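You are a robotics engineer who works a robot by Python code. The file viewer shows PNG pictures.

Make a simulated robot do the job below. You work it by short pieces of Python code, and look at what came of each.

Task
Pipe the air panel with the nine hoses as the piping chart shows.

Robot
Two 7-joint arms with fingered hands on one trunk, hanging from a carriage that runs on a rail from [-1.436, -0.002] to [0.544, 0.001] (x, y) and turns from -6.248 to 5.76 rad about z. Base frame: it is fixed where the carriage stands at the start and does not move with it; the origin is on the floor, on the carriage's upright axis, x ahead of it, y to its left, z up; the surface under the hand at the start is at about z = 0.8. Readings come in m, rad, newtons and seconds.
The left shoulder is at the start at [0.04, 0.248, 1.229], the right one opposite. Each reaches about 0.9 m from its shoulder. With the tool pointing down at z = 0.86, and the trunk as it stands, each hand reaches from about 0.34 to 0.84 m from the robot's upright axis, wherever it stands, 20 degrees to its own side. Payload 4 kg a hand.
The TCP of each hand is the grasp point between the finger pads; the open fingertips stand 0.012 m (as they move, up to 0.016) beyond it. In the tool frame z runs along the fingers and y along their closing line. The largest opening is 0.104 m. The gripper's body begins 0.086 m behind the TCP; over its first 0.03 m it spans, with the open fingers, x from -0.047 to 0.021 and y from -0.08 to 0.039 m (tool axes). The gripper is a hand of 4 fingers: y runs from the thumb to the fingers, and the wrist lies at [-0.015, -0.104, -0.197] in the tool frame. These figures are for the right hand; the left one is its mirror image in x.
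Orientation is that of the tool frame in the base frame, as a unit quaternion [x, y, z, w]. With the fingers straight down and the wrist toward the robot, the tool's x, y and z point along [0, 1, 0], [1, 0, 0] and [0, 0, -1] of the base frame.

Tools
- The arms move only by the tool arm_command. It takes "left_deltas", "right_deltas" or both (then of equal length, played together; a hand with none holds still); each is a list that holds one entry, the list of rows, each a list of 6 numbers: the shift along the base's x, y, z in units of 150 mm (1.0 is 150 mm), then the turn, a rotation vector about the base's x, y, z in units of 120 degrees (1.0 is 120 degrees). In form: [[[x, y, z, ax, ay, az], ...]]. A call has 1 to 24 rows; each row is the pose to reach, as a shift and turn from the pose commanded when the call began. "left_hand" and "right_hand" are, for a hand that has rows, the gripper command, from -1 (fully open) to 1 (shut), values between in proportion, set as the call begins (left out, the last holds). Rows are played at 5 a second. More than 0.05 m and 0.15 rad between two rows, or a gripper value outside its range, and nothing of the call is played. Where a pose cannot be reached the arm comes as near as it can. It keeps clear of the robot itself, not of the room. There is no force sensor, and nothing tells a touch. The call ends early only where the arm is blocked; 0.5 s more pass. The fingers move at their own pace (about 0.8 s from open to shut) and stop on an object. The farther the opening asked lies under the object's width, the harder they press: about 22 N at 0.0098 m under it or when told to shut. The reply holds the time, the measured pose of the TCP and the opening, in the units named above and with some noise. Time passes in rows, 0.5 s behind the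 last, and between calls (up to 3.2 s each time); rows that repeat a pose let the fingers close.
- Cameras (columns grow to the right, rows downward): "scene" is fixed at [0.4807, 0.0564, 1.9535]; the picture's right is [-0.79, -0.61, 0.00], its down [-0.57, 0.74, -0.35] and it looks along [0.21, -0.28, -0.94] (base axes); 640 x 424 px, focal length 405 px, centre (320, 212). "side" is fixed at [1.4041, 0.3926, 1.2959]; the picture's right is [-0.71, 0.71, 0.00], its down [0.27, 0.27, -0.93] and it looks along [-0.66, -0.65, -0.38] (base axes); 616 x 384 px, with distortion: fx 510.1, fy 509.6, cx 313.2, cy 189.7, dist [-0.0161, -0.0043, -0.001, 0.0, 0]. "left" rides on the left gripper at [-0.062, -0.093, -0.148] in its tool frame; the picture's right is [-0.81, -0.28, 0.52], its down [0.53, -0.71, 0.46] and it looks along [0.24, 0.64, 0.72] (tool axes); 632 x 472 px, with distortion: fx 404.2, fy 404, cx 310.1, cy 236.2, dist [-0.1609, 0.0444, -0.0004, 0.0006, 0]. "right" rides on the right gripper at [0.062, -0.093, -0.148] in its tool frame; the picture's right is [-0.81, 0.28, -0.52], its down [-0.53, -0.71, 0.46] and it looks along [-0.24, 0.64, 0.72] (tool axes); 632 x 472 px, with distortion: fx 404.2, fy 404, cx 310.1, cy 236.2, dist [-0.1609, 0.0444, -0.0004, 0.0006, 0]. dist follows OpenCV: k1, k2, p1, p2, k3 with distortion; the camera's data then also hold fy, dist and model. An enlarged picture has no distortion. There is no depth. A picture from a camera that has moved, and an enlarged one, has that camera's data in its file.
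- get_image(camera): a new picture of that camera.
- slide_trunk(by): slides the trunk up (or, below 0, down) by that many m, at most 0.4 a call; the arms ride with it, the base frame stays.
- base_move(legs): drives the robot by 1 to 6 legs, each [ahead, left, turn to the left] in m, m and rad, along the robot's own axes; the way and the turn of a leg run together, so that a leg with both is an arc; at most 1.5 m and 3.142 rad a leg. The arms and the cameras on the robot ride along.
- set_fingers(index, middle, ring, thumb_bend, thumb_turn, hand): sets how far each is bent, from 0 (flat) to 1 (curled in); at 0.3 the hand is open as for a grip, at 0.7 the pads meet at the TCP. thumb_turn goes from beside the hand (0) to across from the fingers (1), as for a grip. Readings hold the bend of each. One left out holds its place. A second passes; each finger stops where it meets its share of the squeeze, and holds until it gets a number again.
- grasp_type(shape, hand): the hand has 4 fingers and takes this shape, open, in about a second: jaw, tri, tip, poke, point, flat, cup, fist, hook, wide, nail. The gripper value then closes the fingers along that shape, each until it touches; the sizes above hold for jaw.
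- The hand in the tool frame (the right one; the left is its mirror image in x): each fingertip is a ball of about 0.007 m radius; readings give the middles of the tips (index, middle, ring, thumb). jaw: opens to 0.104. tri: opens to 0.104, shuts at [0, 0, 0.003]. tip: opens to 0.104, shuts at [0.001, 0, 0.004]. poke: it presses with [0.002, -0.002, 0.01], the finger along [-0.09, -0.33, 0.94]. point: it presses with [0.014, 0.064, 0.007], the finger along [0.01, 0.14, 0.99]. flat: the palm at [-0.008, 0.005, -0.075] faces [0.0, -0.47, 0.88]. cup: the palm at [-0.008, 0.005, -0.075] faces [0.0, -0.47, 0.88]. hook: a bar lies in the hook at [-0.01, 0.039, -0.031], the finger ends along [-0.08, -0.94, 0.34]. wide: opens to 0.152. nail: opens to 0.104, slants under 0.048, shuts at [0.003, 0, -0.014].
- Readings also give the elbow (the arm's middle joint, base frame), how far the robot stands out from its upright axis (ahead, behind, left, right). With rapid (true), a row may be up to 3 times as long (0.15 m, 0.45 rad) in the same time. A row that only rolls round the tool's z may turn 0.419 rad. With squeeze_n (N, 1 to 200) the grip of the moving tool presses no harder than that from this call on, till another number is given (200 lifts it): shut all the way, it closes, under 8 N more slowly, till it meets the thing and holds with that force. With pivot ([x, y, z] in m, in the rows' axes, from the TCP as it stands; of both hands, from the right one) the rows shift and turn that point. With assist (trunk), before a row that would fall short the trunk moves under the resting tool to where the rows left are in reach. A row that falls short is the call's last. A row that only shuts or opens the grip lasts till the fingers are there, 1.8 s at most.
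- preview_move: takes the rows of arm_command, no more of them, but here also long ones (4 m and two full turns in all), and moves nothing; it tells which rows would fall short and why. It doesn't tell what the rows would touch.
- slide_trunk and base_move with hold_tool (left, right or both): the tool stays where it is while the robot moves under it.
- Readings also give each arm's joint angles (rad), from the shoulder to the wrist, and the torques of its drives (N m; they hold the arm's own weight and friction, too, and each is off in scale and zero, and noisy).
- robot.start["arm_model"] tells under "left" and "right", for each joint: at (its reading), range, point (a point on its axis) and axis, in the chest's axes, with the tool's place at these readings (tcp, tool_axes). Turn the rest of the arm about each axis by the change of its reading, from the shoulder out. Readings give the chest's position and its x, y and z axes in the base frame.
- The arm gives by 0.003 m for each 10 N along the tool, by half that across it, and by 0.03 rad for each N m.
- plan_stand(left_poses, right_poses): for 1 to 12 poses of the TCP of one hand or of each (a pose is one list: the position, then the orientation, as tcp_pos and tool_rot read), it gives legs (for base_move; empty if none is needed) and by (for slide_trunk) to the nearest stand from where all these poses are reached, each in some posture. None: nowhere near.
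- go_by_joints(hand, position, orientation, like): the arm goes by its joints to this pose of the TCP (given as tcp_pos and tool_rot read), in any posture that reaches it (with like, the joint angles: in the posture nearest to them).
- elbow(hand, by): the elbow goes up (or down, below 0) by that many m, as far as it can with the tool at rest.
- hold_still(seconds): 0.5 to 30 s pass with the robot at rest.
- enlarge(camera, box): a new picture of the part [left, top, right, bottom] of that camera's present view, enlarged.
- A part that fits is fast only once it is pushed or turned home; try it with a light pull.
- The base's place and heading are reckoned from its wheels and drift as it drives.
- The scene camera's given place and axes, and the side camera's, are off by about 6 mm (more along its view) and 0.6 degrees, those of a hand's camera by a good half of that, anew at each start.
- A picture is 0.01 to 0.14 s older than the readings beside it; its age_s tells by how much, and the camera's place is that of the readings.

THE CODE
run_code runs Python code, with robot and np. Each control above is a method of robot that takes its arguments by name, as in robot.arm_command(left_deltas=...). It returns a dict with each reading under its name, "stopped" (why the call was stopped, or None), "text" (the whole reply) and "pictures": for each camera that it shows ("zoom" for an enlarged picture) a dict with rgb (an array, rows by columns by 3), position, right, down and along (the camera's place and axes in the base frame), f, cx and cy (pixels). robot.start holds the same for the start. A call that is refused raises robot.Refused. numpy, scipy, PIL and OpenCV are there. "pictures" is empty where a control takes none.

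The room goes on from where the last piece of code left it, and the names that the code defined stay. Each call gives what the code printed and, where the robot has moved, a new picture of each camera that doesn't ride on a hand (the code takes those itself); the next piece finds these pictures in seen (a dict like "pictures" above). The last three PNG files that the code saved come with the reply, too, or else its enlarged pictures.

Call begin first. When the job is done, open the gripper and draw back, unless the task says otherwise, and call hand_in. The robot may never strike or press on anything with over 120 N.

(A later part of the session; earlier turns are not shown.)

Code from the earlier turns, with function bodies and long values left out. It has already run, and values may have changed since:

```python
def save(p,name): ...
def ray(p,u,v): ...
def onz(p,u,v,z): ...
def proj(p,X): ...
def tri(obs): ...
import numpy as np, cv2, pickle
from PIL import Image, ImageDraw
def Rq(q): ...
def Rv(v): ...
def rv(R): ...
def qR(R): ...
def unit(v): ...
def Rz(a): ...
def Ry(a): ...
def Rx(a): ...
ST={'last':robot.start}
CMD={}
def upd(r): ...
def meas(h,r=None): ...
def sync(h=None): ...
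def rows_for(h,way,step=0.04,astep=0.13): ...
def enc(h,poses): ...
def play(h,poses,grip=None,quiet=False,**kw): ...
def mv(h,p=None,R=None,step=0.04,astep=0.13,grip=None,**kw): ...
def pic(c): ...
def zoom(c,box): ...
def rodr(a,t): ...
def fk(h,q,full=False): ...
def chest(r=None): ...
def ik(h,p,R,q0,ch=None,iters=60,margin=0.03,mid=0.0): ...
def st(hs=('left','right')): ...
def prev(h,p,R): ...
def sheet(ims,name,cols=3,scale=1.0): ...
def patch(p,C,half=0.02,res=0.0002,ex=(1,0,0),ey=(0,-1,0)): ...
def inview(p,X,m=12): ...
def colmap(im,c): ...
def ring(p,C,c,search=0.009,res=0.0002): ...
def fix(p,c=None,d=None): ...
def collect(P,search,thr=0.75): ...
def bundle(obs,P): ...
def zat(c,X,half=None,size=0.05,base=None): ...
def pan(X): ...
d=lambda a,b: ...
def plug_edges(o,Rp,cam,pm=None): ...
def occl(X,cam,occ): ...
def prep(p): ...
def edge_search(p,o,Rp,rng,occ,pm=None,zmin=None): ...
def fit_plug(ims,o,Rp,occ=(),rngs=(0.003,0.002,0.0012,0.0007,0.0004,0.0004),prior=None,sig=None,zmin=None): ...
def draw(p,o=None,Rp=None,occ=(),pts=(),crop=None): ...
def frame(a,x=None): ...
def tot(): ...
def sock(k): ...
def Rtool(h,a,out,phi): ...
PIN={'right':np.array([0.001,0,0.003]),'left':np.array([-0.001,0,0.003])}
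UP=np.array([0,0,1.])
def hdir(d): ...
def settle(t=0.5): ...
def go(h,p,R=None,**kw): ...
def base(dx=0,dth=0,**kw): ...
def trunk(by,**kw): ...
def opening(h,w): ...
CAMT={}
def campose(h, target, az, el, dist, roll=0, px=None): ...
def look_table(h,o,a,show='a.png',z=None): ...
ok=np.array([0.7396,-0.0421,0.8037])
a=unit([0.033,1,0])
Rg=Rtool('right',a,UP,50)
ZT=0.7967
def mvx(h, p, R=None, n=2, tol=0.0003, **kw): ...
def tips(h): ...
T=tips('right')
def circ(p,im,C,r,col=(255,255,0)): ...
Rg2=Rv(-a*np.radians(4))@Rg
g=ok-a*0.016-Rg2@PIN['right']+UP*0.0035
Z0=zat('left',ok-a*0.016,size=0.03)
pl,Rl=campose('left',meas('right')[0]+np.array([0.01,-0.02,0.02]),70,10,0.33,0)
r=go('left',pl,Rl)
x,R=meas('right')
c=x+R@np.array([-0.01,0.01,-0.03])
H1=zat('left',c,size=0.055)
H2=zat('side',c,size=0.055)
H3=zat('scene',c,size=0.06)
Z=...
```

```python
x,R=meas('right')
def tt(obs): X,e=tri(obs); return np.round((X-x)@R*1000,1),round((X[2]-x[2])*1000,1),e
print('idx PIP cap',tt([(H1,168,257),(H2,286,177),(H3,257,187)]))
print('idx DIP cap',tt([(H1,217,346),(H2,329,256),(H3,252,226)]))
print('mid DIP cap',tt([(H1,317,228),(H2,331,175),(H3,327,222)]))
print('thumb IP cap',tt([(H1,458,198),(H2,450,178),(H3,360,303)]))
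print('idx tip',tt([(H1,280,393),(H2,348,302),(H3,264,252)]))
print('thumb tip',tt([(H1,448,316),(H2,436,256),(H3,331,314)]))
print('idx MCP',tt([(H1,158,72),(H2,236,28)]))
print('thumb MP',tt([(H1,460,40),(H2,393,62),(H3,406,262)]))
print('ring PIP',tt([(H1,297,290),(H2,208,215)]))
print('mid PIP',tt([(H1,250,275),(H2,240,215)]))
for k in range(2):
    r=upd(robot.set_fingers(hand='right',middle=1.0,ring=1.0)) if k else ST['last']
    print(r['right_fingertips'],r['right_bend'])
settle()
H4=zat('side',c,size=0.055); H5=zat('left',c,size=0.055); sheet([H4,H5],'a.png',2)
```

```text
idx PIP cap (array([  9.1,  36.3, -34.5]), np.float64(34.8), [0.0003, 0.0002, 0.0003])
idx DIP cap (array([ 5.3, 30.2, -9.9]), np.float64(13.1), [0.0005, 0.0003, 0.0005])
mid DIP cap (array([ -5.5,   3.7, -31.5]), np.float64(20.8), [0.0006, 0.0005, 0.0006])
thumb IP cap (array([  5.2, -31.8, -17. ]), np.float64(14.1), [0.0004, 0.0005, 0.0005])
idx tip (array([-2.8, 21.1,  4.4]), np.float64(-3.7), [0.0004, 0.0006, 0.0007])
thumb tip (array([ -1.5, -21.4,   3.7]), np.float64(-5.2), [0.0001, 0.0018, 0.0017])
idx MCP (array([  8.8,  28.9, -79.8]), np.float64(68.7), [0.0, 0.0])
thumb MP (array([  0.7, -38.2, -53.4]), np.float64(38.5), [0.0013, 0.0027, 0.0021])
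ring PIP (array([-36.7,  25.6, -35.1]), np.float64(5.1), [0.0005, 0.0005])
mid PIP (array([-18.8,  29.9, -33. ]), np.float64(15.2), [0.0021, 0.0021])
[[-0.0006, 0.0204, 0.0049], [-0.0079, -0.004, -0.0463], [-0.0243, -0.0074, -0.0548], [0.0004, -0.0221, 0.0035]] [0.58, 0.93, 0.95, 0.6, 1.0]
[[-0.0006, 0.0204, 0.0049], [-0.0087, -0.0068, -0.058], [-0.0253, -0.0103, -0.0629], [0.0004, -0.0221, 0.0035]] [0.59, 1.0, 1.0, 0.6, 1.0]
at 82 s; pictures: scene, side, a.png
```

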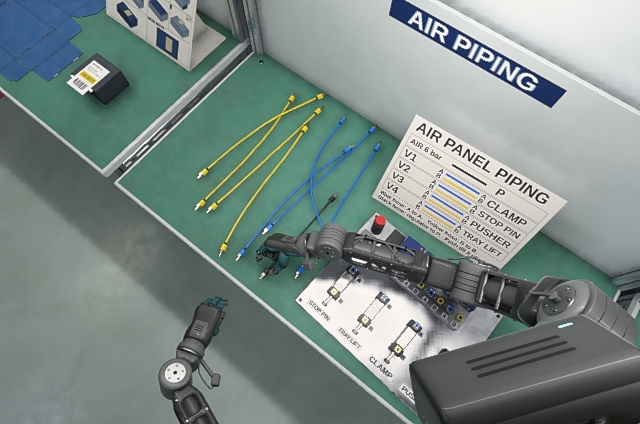

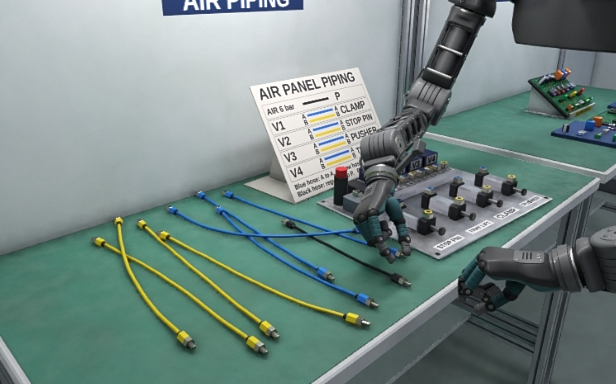

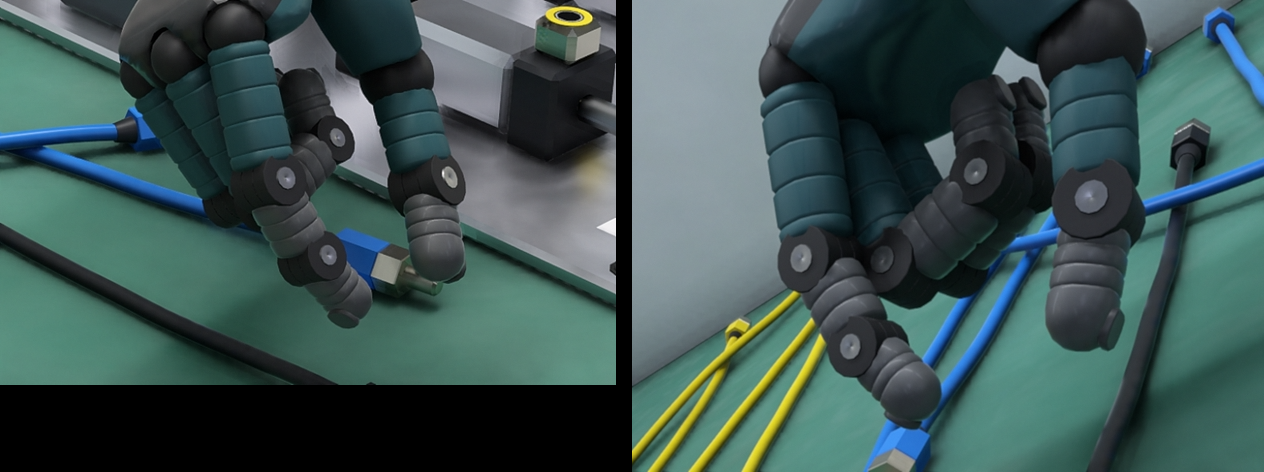

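```python
p0=CMD['right'][0].copy(); R0_=CMD['right'][1].copy()
for d in [(0,0,0),(0,0,-1),(0,0,-2),(0,0,-3),(0,0,-4),(0,0,-5),(0,0,-4),(0,0,-3),(0,0,-2),(0,0,0),(1,0,0),(2,0,0),(3,0,0),(3,1,0),(3,2,0),(3,3,0),(0,0,20),(0,0,0)]:
    mv('right',p0+np.array(d)/1000); m1=(meas('right')[0]-p0)*1000; settle(); m2=(meas('right')[0]-p0)*1000; settle(2.0)
    print(d,np.round(m1,1),np.round(m2,1),np.round((meas('right')[0]-p0)*1000,1),np.round(rv(meas('right')[1]@R0_.T)*1000,1),ST['last']['chest position'],ST['last']['right_joint torques'][:4])
```

```text
(0, 0, 0) [-3.  -0.4 -4.1] [-3.  -0.4 -4.2] [-3.  -0.4 -4.2] [ 0.7 -0.4 -1.6] [0.1505, -0.0004, 1.3195] [12.85, -0.17, 2.77, 8.97]
(0, 0, -1) [-3.  -0.4 -4.2] [-3.  -0.4 -4.2] [-3.  -0.4 -4.2] [ 0.7 -0.4 -1.6] [0.1505, -0.0004, 1.3195] [12.9, 0.3, 3.16, 8.91]
(0, 0, -2) [-1.2 -0.3 -4.2] [-1.2 -0.2 -4.1] [-1.2 -0.2 -4.1] [ 0.7 -0.4 -1.6] [0.1505, -0.0004, 1.3195] [12.53, -0.02, 3.05, 9.03]
(0, 0, -3) [-1.2 -0.2 -4.1] [-1.2 -0.2 -4.1] [-1.2 -0.2 -4.1] [ 0.7 -0.4 -1.6] [0.1505, -0.0004, 1.3195] [12.62, 0.23, 2.69, 9.03]
(0, 0, -4) [-0.8 -0.7 -6.6] [-0.7 -0.7 -6.5] [-0.8 -0.7 -6.5] [ 0.7 -0.4 -1.6] [0.1505, -0.0004, 1.3195] [12.92, -0.06, 2.85, 9.21]
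(0, 0, -5) [-1.1 -1.6 -6.7] [-1.  -1.4 -6.6] [-1.  -1.5 -6.7] [ 0.7 -0.4 -1.6] [0.1505, -0.0004, 1.3195] [12.75, 0.1, 3.03, 9.24]
(0, 0, -4) [-1.4 -0.  -6.6] [-1.4 -0.1 -6.7] [-1.4 -0.1 -6.7] [ 0.7 -0.4 -1.6] [0.1505, -0.0004, 1.3195] [12.96, -0.16, 3.02, 9.33]
(0, 0, -3) [-1.7 -1.6 -4.7] [-1.8 -1.7 -4.8] [-1.7 -1.7 -4.8] [ 0.7 -0.4 -1.6] [0.1505, -0.0004, 1.3195] [12.82, 0.11, 2.95, 8.91]
(0, 0, -2) [-1.4 -0.3 -3.4] [-1.4 -0.3 -3.5] [-1.4 -0.3 -3.5] [ 0.7 -0.4 -1.6] [0.1505, -0.0004, 1.3195] [12.89, 0.37, 2.92, 9.12]
(0, 0, 0) [-1.8  0.3 -2. ] [-1.9  0.2 -2.2] [-1.8  0.2 -2.2] [ 0.7 -0.4 -1.6] [0.1505, -0.0004, 1.3195] [12.56, -0.18, 2.93, 8.88]
(1, 0, 0) [ 1.  -0.1 -1. ] [ 0.9  0.1 -1. ] [ 0.9 -0.  -1. ] [ 0.7 -0.4 -1.6] [0.1505, -0.0004, 1.3195] [12.68, -0.29, 3.03, 9.2]
(2, 0, 0) [ 0.8 -0.  -1. ] [ 0.8 -0.  -1. ] [ 0.8 -0.  -1. ] [ 0.7 -0.4 -1.6] [0.1505, -0.0004, 1.3195] [12.93, 0.15, 2.95, 8.94]
(3, 0, 0) [ 2.3 -0.5 -2.7] [ 2.2 -0.4 -2.6] [ 2.1 -0.5 -2.7] [ 0.7 -0.4 -1.6] [0.1505, -0.0004, 1.3195] [13.29, 0.19, 3.36, 8.94]
(3, 1, 0) [ 0.6 -1.3 -1.9] [ 0.6 -1.2 -1.9] [ 0.6 -1.3 -1.9] [ 0.7 -0.4 -1.6] [0.1505, -0.0004, 1.3195] [13.14, 0.29, 3.1, 9.32]
(3, 2, 0) [ 1.6  0.7 -2.1] [ 1.4  0.6 -2.2] [ 1.4  0.5 -2.2] [ 0.7 -0.4 -1.6] [0.1505, -0.0004, 1.3195] [13.04, 0.01, 3.51, 9.38]
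(3, 3, 0) [ 2.7  3.1 -1.8] [ 2.7  2.9 -1.7] [ 2.7  2.8 -1.7] [ 0.7 -0.4 -1.6] [0.1505, -0.0004, 1.3195] [12.99, 0.03, 3.19, 9.0]
(0, 0, 20) [-1.4 -2.  18.3] [-1.3 -2.  18.5] [-1.3 -2.  18.5] [ 0.7 -0.4 -1.6] [0.1505, -0.0004, 1.3195] [12.92, 0.24, 2.85, 9.05]
(0, 0, 0) [-1.5 -1.  -2.3] [-1.4 -1.  -2. ] [-1.5 -1.  -2.1] [ 0.7 -0.4 -1.6] [0.1505, -0.0004, 1.3195] [13.2, -0.38, 3.65, 9.17]
at 136 s; pictures: scene, side
```

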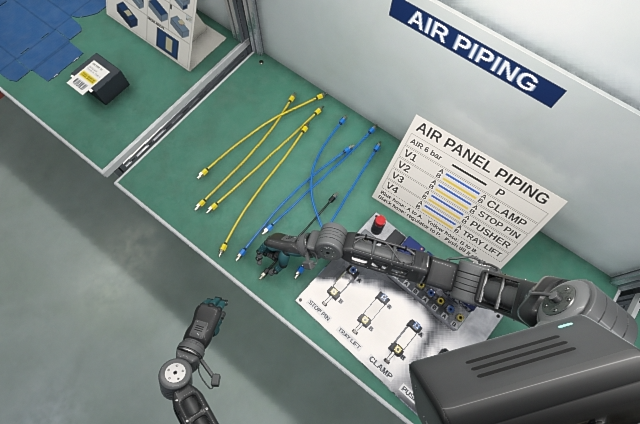

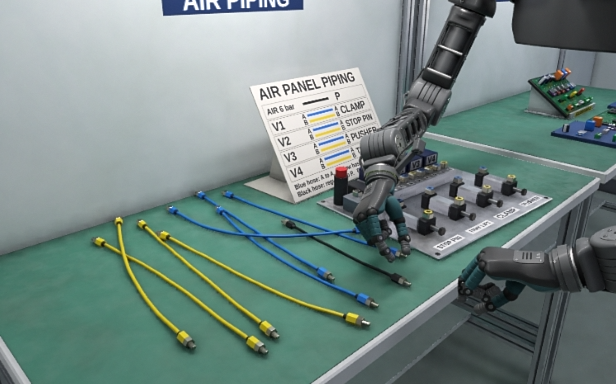

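```python
def box_for(c,X,size):
    b=fix(pic(c),c); u,v=proj(b,X); H,W=b['rgb'].shape[:2]; half=max(size*b['f']/np.linalg.norm(np.array(X)-b['position']),H/12); hw=half*W/H
    l=np.clip(u-hw,0,W-2*hw); t=np.clip(v-half,0,H-2*half); return [l,t,l+2*hw,t+2*half]
x,R=meas('right'); F=x+R@np.array([0.0091,0.0363,-0.0345])
bx={c:box_for(c,F,0.03) for c in ('left','side','scene')}
ref={c:fix(zoom(c,bx[c]),c) for c in bx}
def track(c,Z):
    u,v=np.round(proj(ref[c],F)).astype(int); w=int(0.008*ref[c]['f']/np.linalg.norm(F-ref[c]['position']))
    g=lambda p: cv2.GaussianBlur(p['rgb'].astype(np.float32).mean(2),(0,0),1)
    s=cv2.matchTemplate(g(Z),g(ref[c])[v-w:v+w+1,u-w:u+w+1],cv2.TM_CCOEFF_NORMED); j,i=np.unravel_index(s.argmax(),s.shape)
    di=0.5*(s[j,i-1]-s[j,i+1])/(s[j,i-1]-2*s[j,i]+s[j,i+1]); dj=0.5*(s[j-1,i]-s[j+1,i])/(s[j-1,i]-2*s[j,i]+s[j+1,i])
    return proj(ref[c],F)+np.array([i+di+w-u,j+dj+w-v])
m0=meas('right')[0]; c0=pic('right')['position']
for d in [(0,0,-1),(0,0,-2),(0,0,-3),(0,0,-4),(0,0,-3),(0,0,-2),(0,0,0),(0.5,0,0),(1,0,0),(2,0,0),(3,0,0),(3,1,0),(3,2,0),(3,3,0),(0,0,0)]:
    mv('right',p0+np.array(d)/1000); settle()
    X,e=tri([(ref[c],*track(c,zoom(c,bx[c]))) for c in bx])
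    print(d,'read',np.round((meas('right')[0]-m0)*1000,1),'cam read',np.round((pic('right')['position']-c0)*1000,1),'true',np.round((X-F)*1000,2),e)
Image.fromarray(ref['left']['rgb'].astype(np.uint8)).resize((200,150)).save('a.png')
```

```text
(0, 0, -1) read [ 1.8 -0.4  0.2] cam read [-0.4  1.  -1.1] true [-0.01 -0.02 -1.04] [0.0, 0.0, 0.0]
(0, 0, -2) read [-0.6  0.1 -1.8] cam read [ 0.1 -0.8 -1.7] true [ 0.06  0.04 -2.  ] [0.0, 0.0, 0.0]
(0, 0, -3) read [-0.7  0.  -1.8] cam read [ 0.1 -0.8 -1.8] true [ 0.04  0.01 -2.02] [0.0, 0.0, 0.0]
(0, 0, -4) read [ 0.6  1.1 -3.7] cam read [-1.3  1.6 -2.8] true [-0.57  0.72 -3.65] [0.0, 0.0, 0.0]
(0, 0, -3) read [ 0.1  1.  -2.3] cam read [-0.9  1.5 -2.9] true [-0.61  0.65 -2.73] [0.0, 0.0, 0.0]
(0, 0, -2) read [ 0.1  1.  -2.3] cam read [-0.9  1.5 -2.9] true [-0.6   0.65 -2.71] [0.0, 0.0, 0.0]
(0, 0, 0) read [0.3 1.3 0.1] cam read [-0.5  0.2 -0.6] true [-0.52  0.82 -0.41] [0.0, 0.0, 0.0]
(0.5, 0, 0) read [0.3 1.4 0.1] cam read [-0.5  0.2 -0.6] true [-0.5   0.89 -0.4 ] [0.0, 0.0, 0.0]
(1, 0, 0) read [1.1 2.  1.7] cam read [0.1 0.9 0.5] true [0.3  1.48 0.57] [0.0, 0.0, 0.0]
(2, 0, 0) read [3.7 1.7 1.1] cam read [0.4 1.3 0.2] true [1.68 1.31 0.58] [0.0, 0.0, 0.0]
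(3, 0, 0) read [ 3.7 -0.3 -0.1] cam read [ 3.  -0.5 -0.3] true [ 2.67  0.51 -0.25] [0.0, 0.0, 0.0001]
(3, 1, 0) read [ 4.  -0.1  0.7] cam read [ 2.5  0.7 -1. ] true [3.35 1.48 0.47] [0.0, 0.0, 0.0]
(3, 2, 0) read [3.1 2.3 1.2] cam read [2.9 2.2 1.1] true [2.72 2.34 0.44] [0.0, 0.0, 0.0]
(3, 3, 0) read [3.9 3.7 1.3] cam read [3.  3.4 0.4] true [2.99 3.76 0.47] [0.0, 0.0, 0.0]
(0, 0, 0) read [1.2 1.6 0.2] cam read [-0.5  0.5 -0.6] true [ 0.33  0.68 -0.13] [0.0, 0.0, 0.0]
at 151 s; pictures: scene, side, a.png
```

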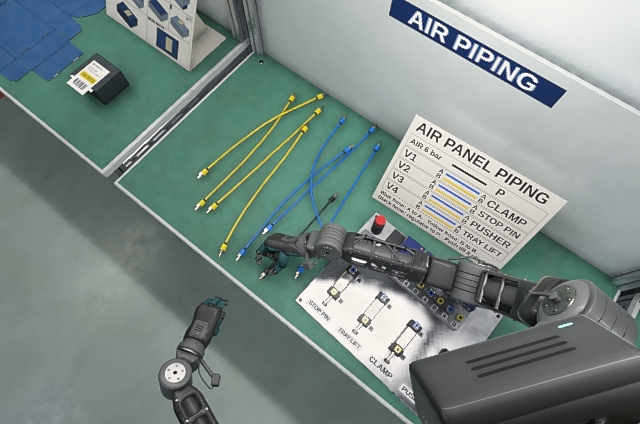

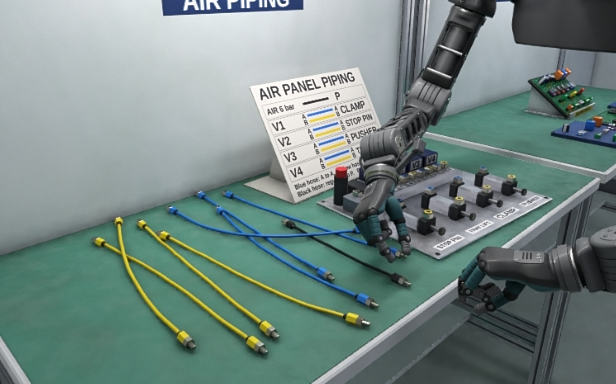

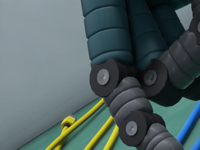

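```python
NB={'left':1,'right':1}
def learn(h,floor=0.15):
    # blend a free-air reading into my record of the commanded pose
    x,R=meas(h); p,Q=CMD[h]; NB[h]+=1; k=max(floor,1/NB[h])
    CMD[h]=(p+k*(x-p),Rv(k*rv(R@Q.T))@Q)
CMD['right']=(CMD['right'][0]+np.array([-0.0012,-0.0005,-0.0016]),CMD['right'][1]); NB['right']=10
PIN['right']=np.array([0.0,0.0,0.0035])
Zl=zat('left',ok-a*0.01,size=0.03); Zr=zat('right',ok-a*0.01,size=0.03)
f=fit_plug([Zl],ok,frame(a),sig=[0.002]*3+[0.1]*3); print(f[0],f[2])
g=ok-a*0.016-Rg2@PIN['right']
mv('right',g+UP*0.012,Rg2); settle()
x,R=CMD['right']; FF={'idxDIP':x+R@np.array([0.0053,0.0302,-0.0099]),'idxPIP':x+R@np.array([0.0091,0.0363,-0.0345]),'thIP':x+R@np.array([0.0052,-0.0318,-0.017]),'midDIP':x+R@np.array([-0.008,0.0,-0.04])}
bx={c:box_for(c,x+UP*0.012,0.045) for c in ('left','side')}
ref={c:fix(zoom(c,bx[c]),c) for c in bx}; ims=[]
for z in (9,6,4,2,0,-2):
    mv('right',g+UP*z/1000); settle(); cur={c:zoom(c,bx[c]) for c in bx}; out=[]
    for k,F in FF.items():
        X,e=tri([(ref[c],*track(c,cur[c])) for c in bx]); out.append((k,np.round((X-F)*1000+[0,0,12],1).tolist()))
    print(z,out,ST['last']['right_joint torques'][:4]); ims.append(cur)
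sheet([ims[2]['left'],ims[5]['left'],ims[2]['side'],ims[5]['side']],'a.png',2)
```

```text
[ 0.7414 -0.0427  0.8043] 0.7394290250323361
9 [('idxDIP', [0.0, -0.0, 8.8]), ('idxPIP', [-0.0, -0.0, 8.7]), ('thIP', [0.0, -0.1, 8.7]), ('midDIP', [0.1, -0.0, 8.7])] [12.58, -0.01, 2.81, 8.82]
6 [('idxDIP', [3.6, 1.0, 20.9]), ('idxPIP', [-0.2, -0.1, 6.1]), ('thIP', [-0.1, 0.1, 6.3]), ('midDIP', [-0.2, -0.0, 6.1])] [11.32, -0.25, 2.13, 7.78]
4 [('idxDIP', [4.1, 0.3, 20.0]), ('idxPIP', [0.3, -0.7, 5.2]), ('thIP', [0.3, 0.1, 6.1]), ('midDIP', [0.3, -0.8, 5.1])] [10.77, -0.26, 2.38, 7.15]
2 [('idxDIP', [4.4, 0.1, 19.4]), ('idxPIP', [0.6, -1.0, 4.5]), ('thIP', [0.5, 0.3, 5.9]), ('midDIP', [0.7, -1.0, 4.4])] [10.15, -0.08, 1.79, 6.44]
0 [('idxDIP', [4.4, -0.5, 18.4]), ('idxPIP', [0.6, -1.6, 3.5]), ('thIP', [0.5, 0.3, 5.6]), ('midDIP', [0.6, -1.7, 3.4])] [9.08, 0.34, 1.14, 5.42]
-2 [('idxDIP', [4.9, -0.5, 17.6]), ('idxPIP', [1.0, -1.5, 2.7]), ('thIP', [1.0, 0.9, 5.4]), ('midDIP', [1.1, -1.6, 2.6])] [8.49, 0.02, 1.35, 5.02]
at 158 s; pictures: scene, side, a.png
```

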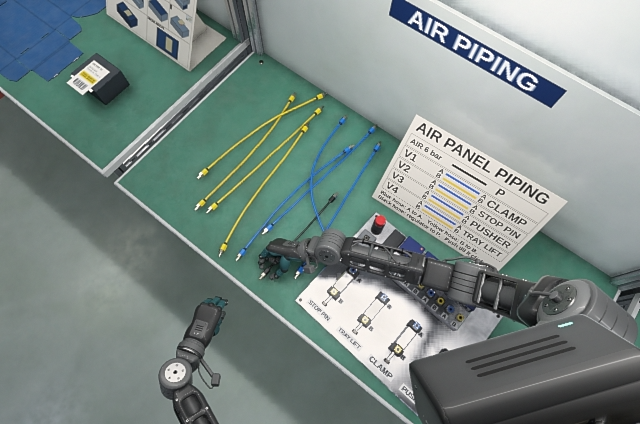

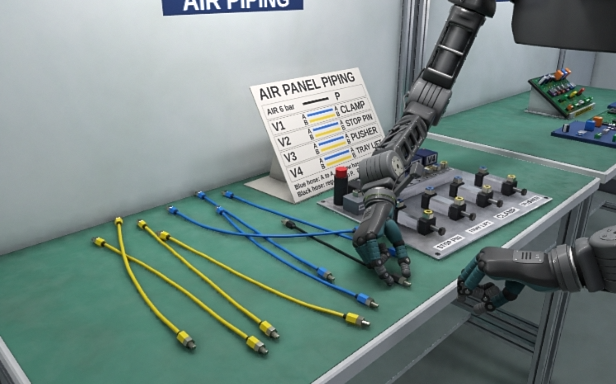

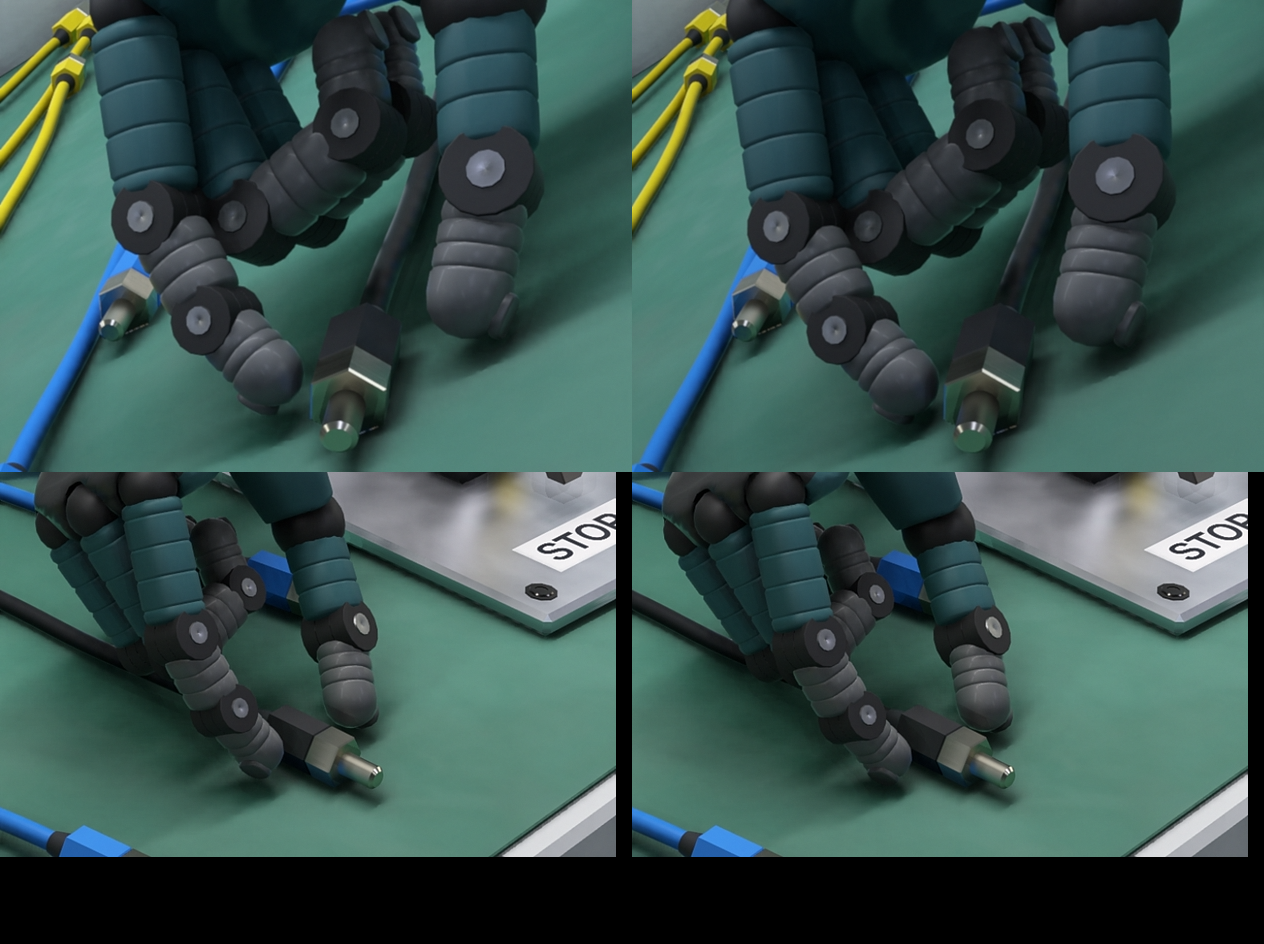

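```python
Rg3=Rv(a*np.radians(4))@Rg; g=ok+np.array([0.0008,0,0])-a*0.016-Rg3@PIN['right']
mv('right',g+UP*0.010,Rg3,grip=opening('right',0.024)); settle(); print(ST['last']['right_joint torques'][:4])
for z in (5,3,1):
    mv('right',g+UP*z/1000); settle(); print(z,ST['last']['right_joint torques'][:4])
ims=[zat('left',ok-a*0.016,size=0.03)]
mv('right',grip=1.0); settle(); r=ST['last']; print(r['right_opening'],r['right_fingertips'],r['right_bend'],r['right_joint torques'][:4])
ims.append(zat('left',ok-a*0.016,size=0.03))
mv('right',g+UP*0.02,step=0.005); settle(); r=ST['last']; print(r['right_opening'],r['right_fingertips'],r['right_bend'])
ims.append(zat('left',ok-a*0.016+UP*0.012,size=0.03)); ims.append(zat('right',ok-a*0.016+UP*0.016,size=0.03))
sheet(ims,'a.png',2)
```

```text
[13.85, -0.29, 2.76, 8.94]
5 [11.56, 0.07, 2.24, 7.85]
3 [10.42, 1.29, 2.3, 6.13]
1 [9.32, 0.68, 1.35, 4.74]
0.0099 [[0.001, 0.0098, 0.0036], [-0.0074, -0.003, -0.0559], [-0.0248, -0.0059, -0.0642], [-0.0001, -0.011, 0.0017]] [0.67, 0.99, 1.0, 0.66, 1.0] [8.88, 0.7, 1.43, 5.39]
0.0086 [[0.0013, 0.0078, 0.0017], [-0.0082, -0.002, -0.0587], [-0.0248, -0.0049, -0.066], [0.0015, -0.007, -0.0001]] [0.71, 1.0, 1.0, 0.68, 1.0]
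at 166 s; pictures: scene, side, a.png
```

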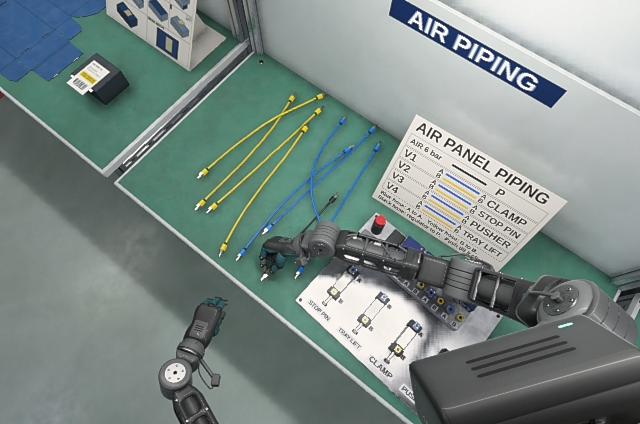

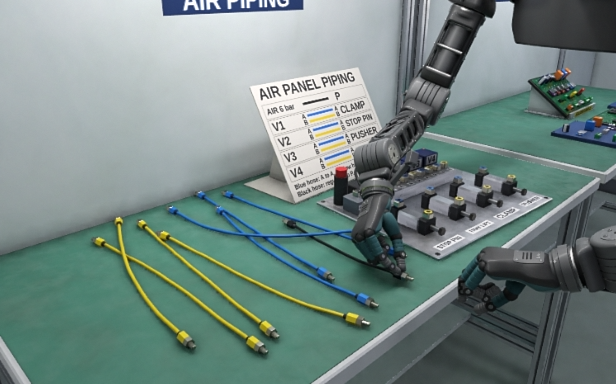

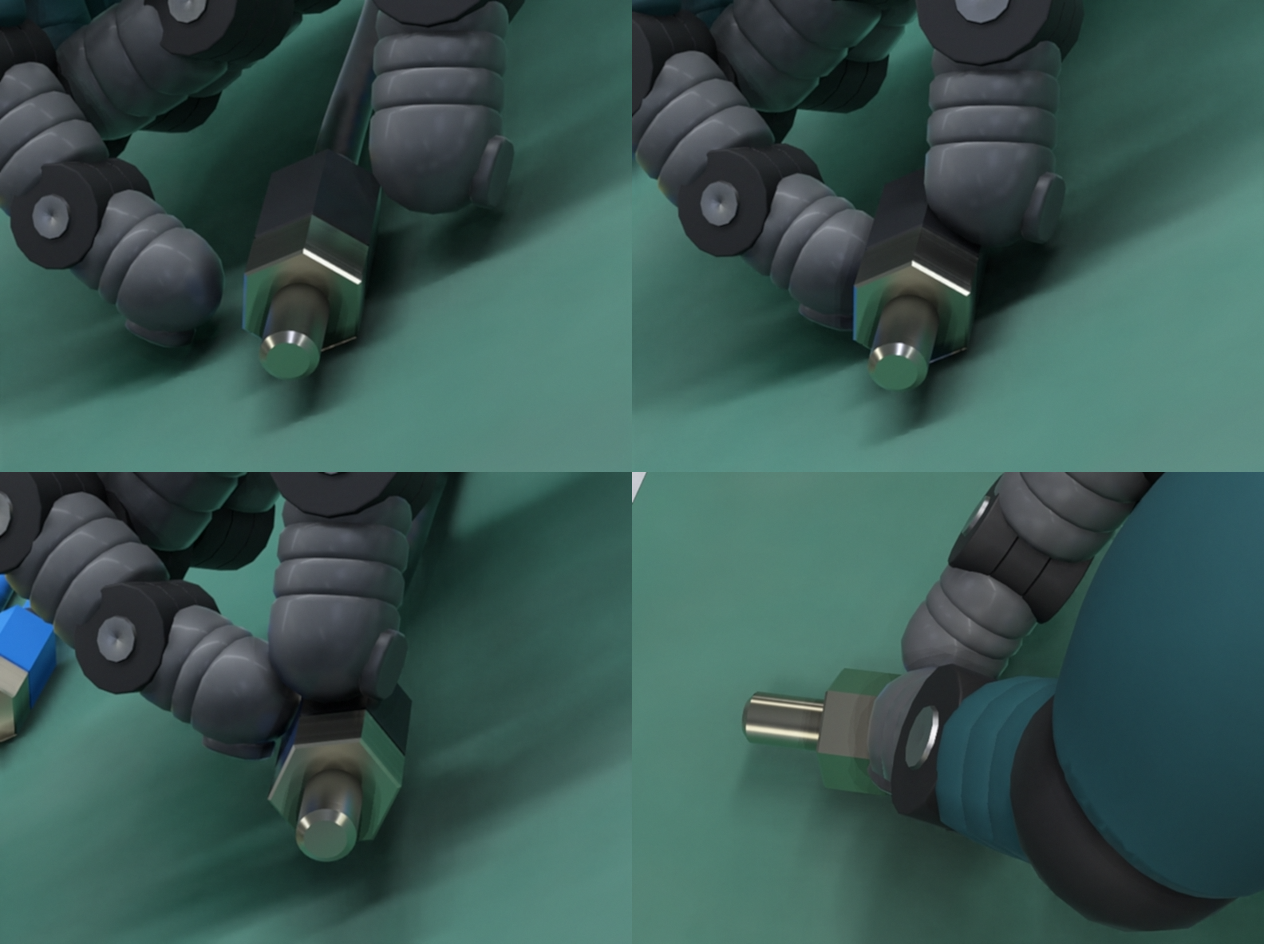

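```python
mv('right',g+UP*0.010,step=0.004); mv('right',grip=opening('right',0.04)); mv('right',g+UP*0.06); settle()
r=upd(robot.grasp_type(shape='nail',hand='right')); print(r['right_fingertips'],r['right_opening'])
Rn=Rtool('right',a,UP,90)
mv('right',ok-a*0.06+UP*0.07,Rn)
for gv in (0.3,0.5,0.7):
    mv('right',grip=gv); r=settle(); print(gv,r['right_fingertips'],r['right_opening'],r['right_bend'])
learn('right')
x,R=meas('right'); sheet([zat('left',x+UP*0.02,size=0.045),zat('side',x+UP*0.02,size=0.045)],'b.png',2)
ok2,Rk2,s=look_table('right',ok,a)
```

```text
[[0.0002, 0.0542, 0.0041], [-0.0089, -0.0035, -0.0468], [-0.0249, -0.0069, -0.0549], [0.001, -0.0588, 0.0015]] 0.0948
0.3 [[0.0017, 0.0248, -0.0146], [-0.009, -0.0041, -0.0483], [-0.0249, -0.0071, -0.0551], [0.0016, -0.0262, -0.0151]] 0.0358 [0.67, 0.93, 0.95, 0.47, 1.0]
0.5 [[0.0026, 0.021, -0.0138], [-0.0087, -0.0036, -0.0469], [-0.0243, -0.0066, -0.0563], [0.0021, -0.0212, -0.0148]] 0.0267 [0.71, 0.93, 0.95, 0.5, 1.0]
0.7 [[0.0023, 0.0154, -0.0148], [-0.0094, -0.0043, -0.0469], [-0.0243, -0.0066, -0.0563], [0.0018, -0.0158, -0.0153]] 0.0166 [0.73, 0.93, 0.95, 0.5, 1.0]
plug [ 0.7366 -0.0417  0.8038] moved [-2.9784  0.4075  0.0979] axis [-0.018   0.9994  0.0281] x [-0.9998 -0.0181  0.0033] score 0.59
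at 177 s; pictures: scene, side, b.png, a.png
```

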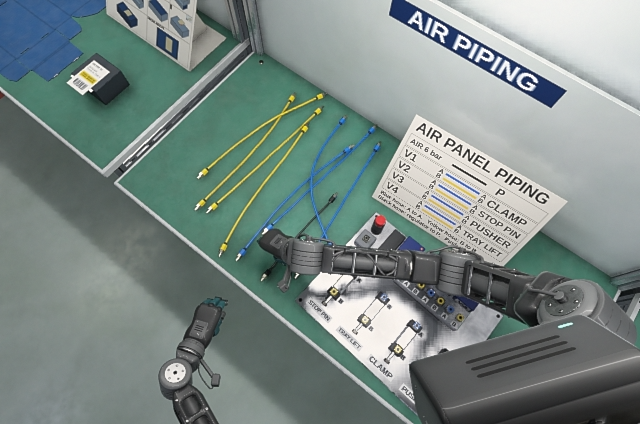

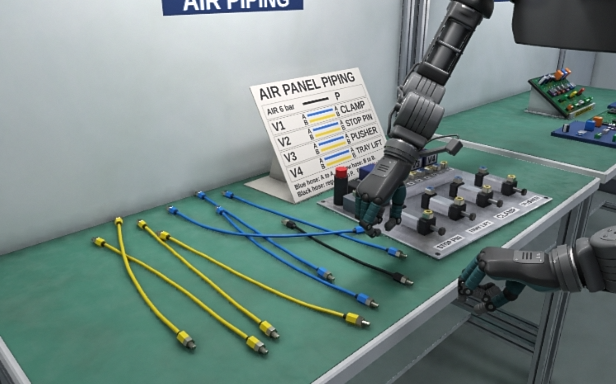

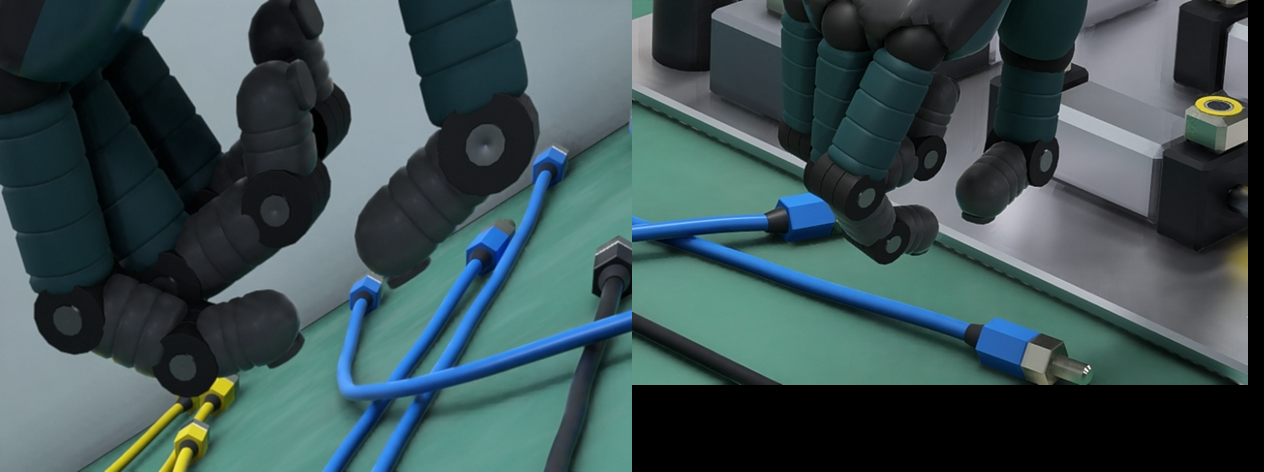

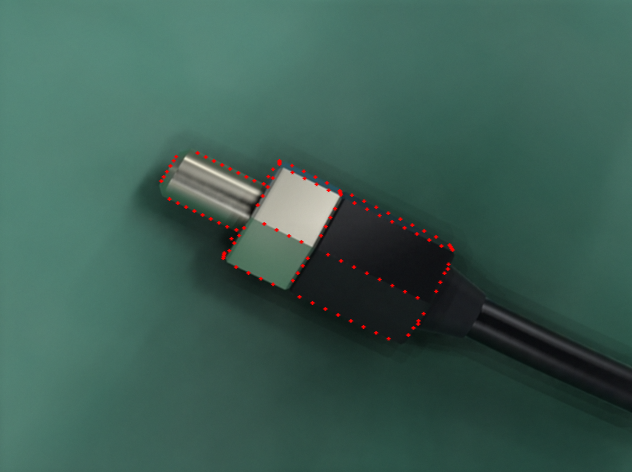

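```python
def jac(h):
    q=ST['last'][h+'_joint angles']; x,T,P,A=fk(h,q,True); C=chest()[1]
    return np.vstack([C@np.cross(A,x-P).T,C@A.T])
def tau(h): return np.array(ST['last'][h+'_joint torques'],float)
def force(h,t0):
    J=jac(h)[:3]; return -np.linalg.lstsq(J.T,tau(h)-t0,rcond=None)[0]   # force of the room on the hand
def probe(h,R,xy,ztop,label):
    r=go(h,[xy[0],xy[1],ztop+0.03],R)
    if r is None: return
    learn(h); mv(h,[xy[0],xy[1],ztop]); settle(); t0=tau(h); out=[]; ft=np.array(ST['last'][h+'_fingertips'])
    for i in range(1,12):
        mv(h,[xy[0],xy[1],ztop-0.002*i]); F=force(h,t0)[2]; out.append((round(ztop-0.002*i,4),round(F,1)))
        if F>7: break
    (z1,f1),(z2,f2)=out[-2:]; zc=z2+f2/1400
    print(label,out,'contact z',round(zc,4),'ball heights idx,thumb',np.round((zc+(ft@R.T)[[0,3],2]-ZT)*1000,1))
    mv(h,[xy[0],xy[1],ztop+0.04])
xy=(0.782,-0.075)
mv('right',grip=0.55); probe('right',Rtool('right',a,UP,90),xy,0.803,'nail90')
upd(robot.grasp_type(shape='tip',hand='right')); mv('right',grip=opening('right',0.022))
probe('right',Rtool('right',a,UP,90),xy,0.82,'tip90')
probe('right',Rtool('right',a,UP,65),xy,0.82,'tipB65')
probe('right',Rtool('right',a,UP,115),xy,0.82,'tipA65')
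probe('right',Rtool('right',a,UP,135),xy,0.82,'tipA45')
st()
```

```text
nail90 [(0.801, np.float64(3.7)), (0.799, np.float64(4.5)), (0.797, np.float64(4.1)), (0.795, np.float64(5.3)), (0.793, np.float64(3.7)), (0.791, np.float64(4.9)), (0.789, np.float64(11.0))] contact z 0.7969 ball heights idx,thumb [13.5 15.1]
tip90 [(0.818, np.float64(0.9)), (0.816, np.float64(1.6)), (0.814, np.float64(0.5)), (0.812, np.float64(2.4)), (0.81, np.float64(2.7)), (0.808, np.float64(3.9)), (0.806, np.float64(9.0))] contact z 0.8124 ball heights idx,thumb [11.8 13.2]
tipB65 [(0.818, np.float64(1.7)), (0.816, np.float64(-0.3)), (0.814, np.float64(1.4)), (0.812, np.float64(4.2)), (0.81, np.float64(2.4)), (0.808, np.float64(5.3)), (0.806, np.float64(8.1))] contact z 0.8118 ball heights idx,thumb [11.4 11.4]
tipA65 [(0.818, np.float64(-0.2)), (0.816, np.float64(0.5)), (0.814, np.float64(-0.4)), (0.812, np.float64(1.9)), (0.81, np.float64(2.9)), (0.808, np.float64(8.7))] contact z 0.8142 ball heights idx,thumb [14.  14.4]
tipA45 [(0.818, np.float64(-0.8)), (0.816, np.float64(-0.6)), (0.814, np.float64(-1.3)), (0.812, np.float64(-2.0)), (0.81, np.float64(-1.5)), (0.808, np.float64(-5.0)), (0.806, np.float64(-2.1)), (0.804, np.float64(-1.0)), (0.802, np.float64(1.4)), (0.8, np.float64(4.7)), (0.798, np.float64(6.7))] contact z 0.8028 ball heights idx,thumb [3.  3.7]
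left [0.7579, 0.0927, 0.8383] q [0.548, 0.328, -0.567, 0.983, 1.709, -0.916, -1.463] elb [0.3736, 0.3385, 1.0626] open 0.0157
right [0.7805, -0.0755, 0.8675] q [1.014, -0.087, -1.552, 0.764, 0.159, -1.487, 0.906] elb [0.4638, -0.1898, 1.1469] open 0.0235
base [0.1504, 0.0031, 0.004] chest [0.1485, 0.0001, 1.3172] out [0.677, 0.094, 0.413, 0.309] t 220.7
at 221 s; pictures: scene, side
```

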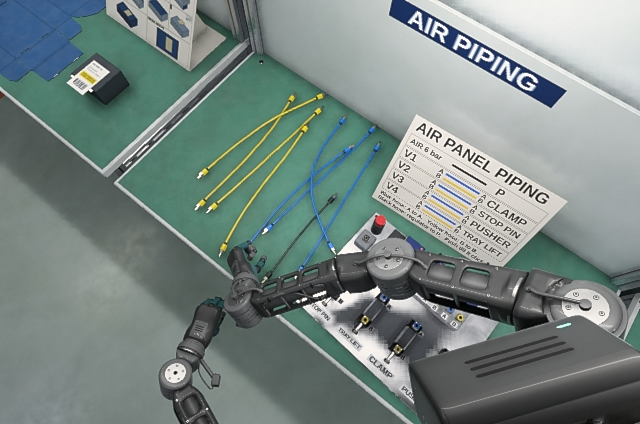

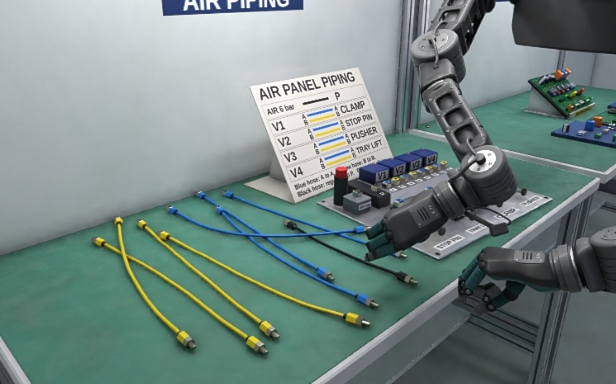

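```python
a=unit(Rk2[:,2]*[1,1,0]); Rn=Rtool('right',a,UP,90)
mv('right',[0.76,-0.10,0.92]); go('right',ok2-a*0.06+UP*0.07,Rn); learn('right')
upd(robot.grasp_type(shape='nail',hand='right')); mv('right',grip=0.5); settle(); st(['right'])
ok2,Rk2,s=look_table('right',ok2,a,'b.png'); a=unit(Rk2[:,2]*[1,1,0]); Rn=Rtool('right',a,UP,90)
NP={'right':np.array([0.002,0,-0.0145]),'left':np.array([-0.002,0,-0.0145])}
g=ok2-a*0.016-Rn@NP['right']; g[2]=ZT+0.007-0.0145
mv('right',g+UP*0.03,Rn); learn('right'); mv('right',g+UP*0.008,step=0.01); settle(); t0=tau('right')
for z in (5,3,1,-1):
    mv('right',g+UP*z/1000); print(z,force('right',t0))
ims=[zat('left',ok2-a*0.016,size=0.03)]
mv('right',grip=1.0,squeeze_n=6); settle(); r=ST['last']; print(r['right_opening'],r['right_fingertips'],r['right_bend'],force('right',t0))
ims.append(zat('left',ok2-a*0.016,size=0.03))
mv('right',g+UP*0.02,step=0.005); settle(); r=ST['last']; print(r['right_opening'],r['right_fingertips'],r['right_bend'])
ims.append(zat('left',ok2-a*0.016+UP*0.012,size=0.03)); ims.append(zat('right',ok2-a*0.016+UP*0.016,size=0.03))
sheet(ims,'a.png',2)
```

```text
right [0.7361, -0.1038, 0.8778] q [0.833, 0.546, -1.257, 1.581, 0.377, -1.126, 1.107] elb [0.4122, -0.3925, 1.1274] open 0.0273
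base [0.1505, 0.0031, 0.004] chest [0.1487, 0.0001, 1.3175] out [0.653, 0.094, 0.413, 0.47] t 227.1
plug [ 0.7302 -0.0395  0.8039] moved [-6.388   2.1668  0.1753] axis [-0.0078  0.9998  0.0206] x [-1.     -0.0079  0.0033] score 0.71
5 [-2.239  -1.2146  2.2991]
3 [-2.8035 -1.7463  2.7749]
1 [-1.8551 -1.76    2.4743]
-1 [-3.5282 -2.3424  4.369 ]
0.0136 [[0.0031, 0.011, -0.0134], [-0.0089, -0.0036, -0.049], [-0.0253, -0.0064, -0.057], [0.0028, -0.016, -0.0156]] [0.74, 0.94, 0.96, 0.5, 1.0] [-0.7626 -0.5963  3.4228]
0.0093 [[0.0031, 0.011, -0.0136], [-0.0087, -0.0021, -0.0589], [-0.0245, -0.0045, -0.0657], [0.0018, -0.0144, -0.0148]] [0.74, 1.0, 1.0, 0.5, 1.0]
at 235 s; pictures: scene, side, b.png, a.png
```

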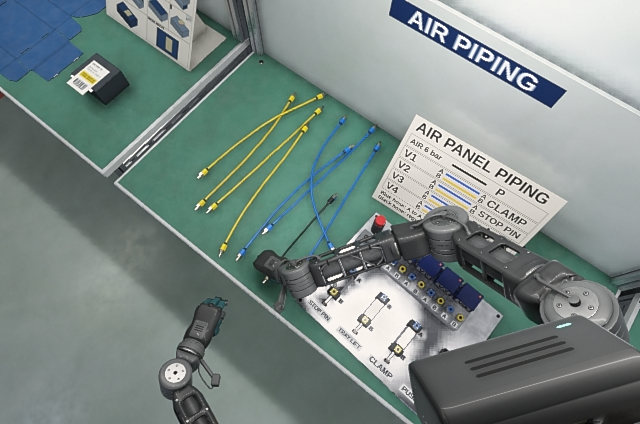

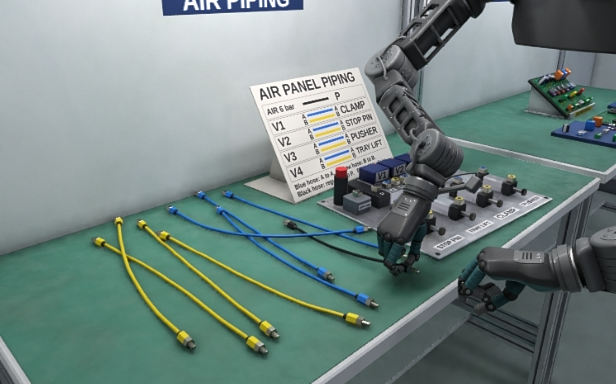

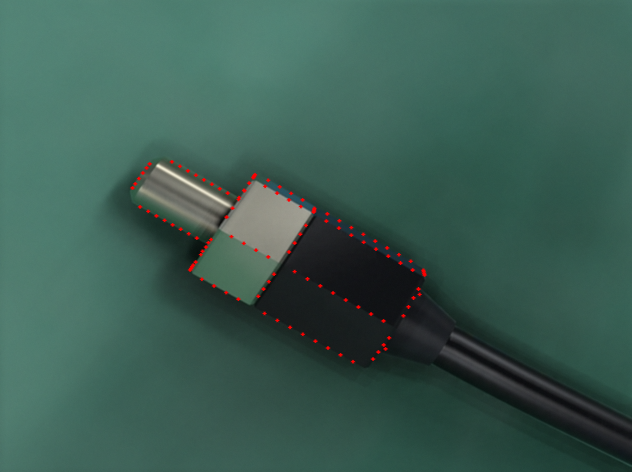

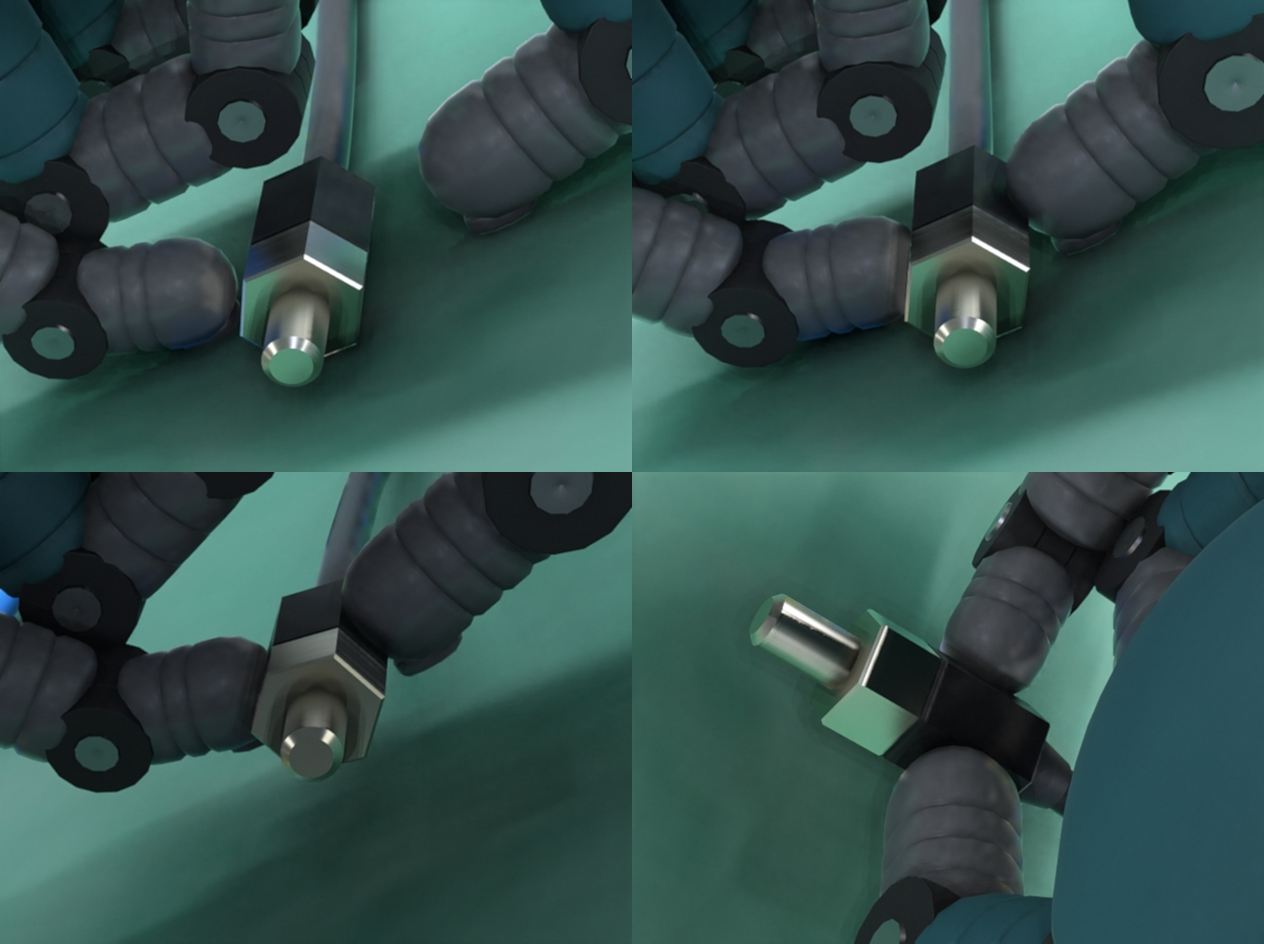

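```python
HO={}   # plug pose in the tool frame
def tool_from_cam(Z,h):
    Rc=np.c_[Z['right'],Z['down'],Z['along']]; R=Rc@CAMT[h][1].T; return Z['position']-R@CAMT[h][0],R
def hand_occ(h,x,R,shape=None):
    ft=np.array(ST['last'][h+'_fingertips']); s=1 if h=='right' else -1; shape=shape or ST['last'][h+'_shape']; O=[]
    def cap(a,b,r,n=5):
        for t in np.linspace(0,1,n): O.append((x+R@(np.array(a)*(1-t)+np.array(b)*t),r))
    it,tt_=ft[0],ft[3]
    if shape=='nail':
        cap(it,it+[0,0.02,0],0.0075); cap(tt_,tt_+[0,-0.022,-0.013],0.009); cap(tt_+[0,-0.022,-0.013],[0,-0.035,-0.06],0.011)
    else:
        cap(it,it+[0,0.012,-0.014],0.0075); cap(it+[0,0.012,-0.014],[0.003*s,0.032,-0.035],0.0095); cap(tt_,tt_+[0,-0.012,-0.02],0.0095); cap(tt_+[0,-0.012,-0.02],[0,-0.034,-0.055],0.0115)
    cap([0,-0.034,-0.055],[0.002*s,-0.025,-0.09],0.016)
    return O
def inhand(h,guess=None,show='a.png',tries=None,sig=None,size=0.03):
    x,R=CMD[h]; ot,Rt=guess or HO[h]
    Z=zat(h,x+R@(ot-Rt[:,2]*0.004),size=size); x,R=tool_from_cam(Z,h); occ=hand_occ(h,x,R)
    pin=ot-Rt[:,2]*0.016; best=None
    for dy,dr in (tries or [(0,0),(10,0),(-10,0),(0,20),(0,-20),(20,0),(-20,0),(20,20),(-20,20),(20,-20),(-20,-20)]):
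        Q=Ry(dy)@Rt@Rz(dr); o1=pin+Q[:,2]*0.016
        r=fit_plug([Z],x+R@o1,R@Q,occ,sig=sig or [0.003]*3+[0.3]*3)
        if best is None or r[2]>best[2]: best=r
        if best[2]>0.68: break
    ot,Rt=R.T@(best[0]-x),R.T@best[1]; HO[h]=(ot,Rt); at=Rt[:,2]; s=1 if h=='right' else -1
    im=draw(Z,best[0],best[1],occ)
    if show: Image.fromarray(im).save(show)
    yy=Rt.T@np.array([0,1,0.]); 
    print(h,'pinch pt',np.round((ot-at*0.016)*1000,1),'phi',round(np.degrees(np.arctan2(s*at[0],at[2])),1),'skew',round(np.degrees(np.arcsin(at[1])),1),'roll(30=flat)',round(np.degrees(np.arctan2(yy[1],yy[0]))%60),'score',round(best[2],2))
    return im
def nominal(h,phi,pin,roll=0,d=0.016):
    s=1 if h=='right' else -1; at=np.array([s*np.sin(np.radians(phi)),0,np.cos(np.radians(phi))])
    return np.array(pin)+at*d,frame(at,[0,1,0])@Rz(roll)
ims=[inhand('right',nominal('right',110,NP['right']),None)]
mv('right',grip=1.0,squeeze_n=200); settle(); print(ST['last']['right_opening'])
ims.append(inhand('right',None,None))
mv('right',CMD['right'][0]+UP*0.06+[0,-0.01,0],step=0.015); settle(); ims.append(inhand('right',None,None))
mv('right',CMD['right'][0]+UP*0.08+[0,-0.02,0],step=0.015); settle(); ims.append(inhand('right',None,None))
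sheet(ims,'a.png',2,0.8)
```

```text
right pinch pt [  2.7  -3.3 -19.5] phi 83.2 skew 3.5 roll(30=flat) 4 score 0.34
0.0077
right pinch pt [  5.3 -10.2 -30.9] phi 59.6 skew 17.1 roll(30=flat) 4 score 0.39
right pinch pt [  4.1  -7.8 -27.6] phi 61.7 skew 13.5 roll(30=flat) 2 score 0.37
right pinch pt [  4.7  -4.9 -24.1] phi 73.2 skew 7.8 roll(30=flat) 1 score 0.38
at 240 s; pictures: scene, side, a.png
```

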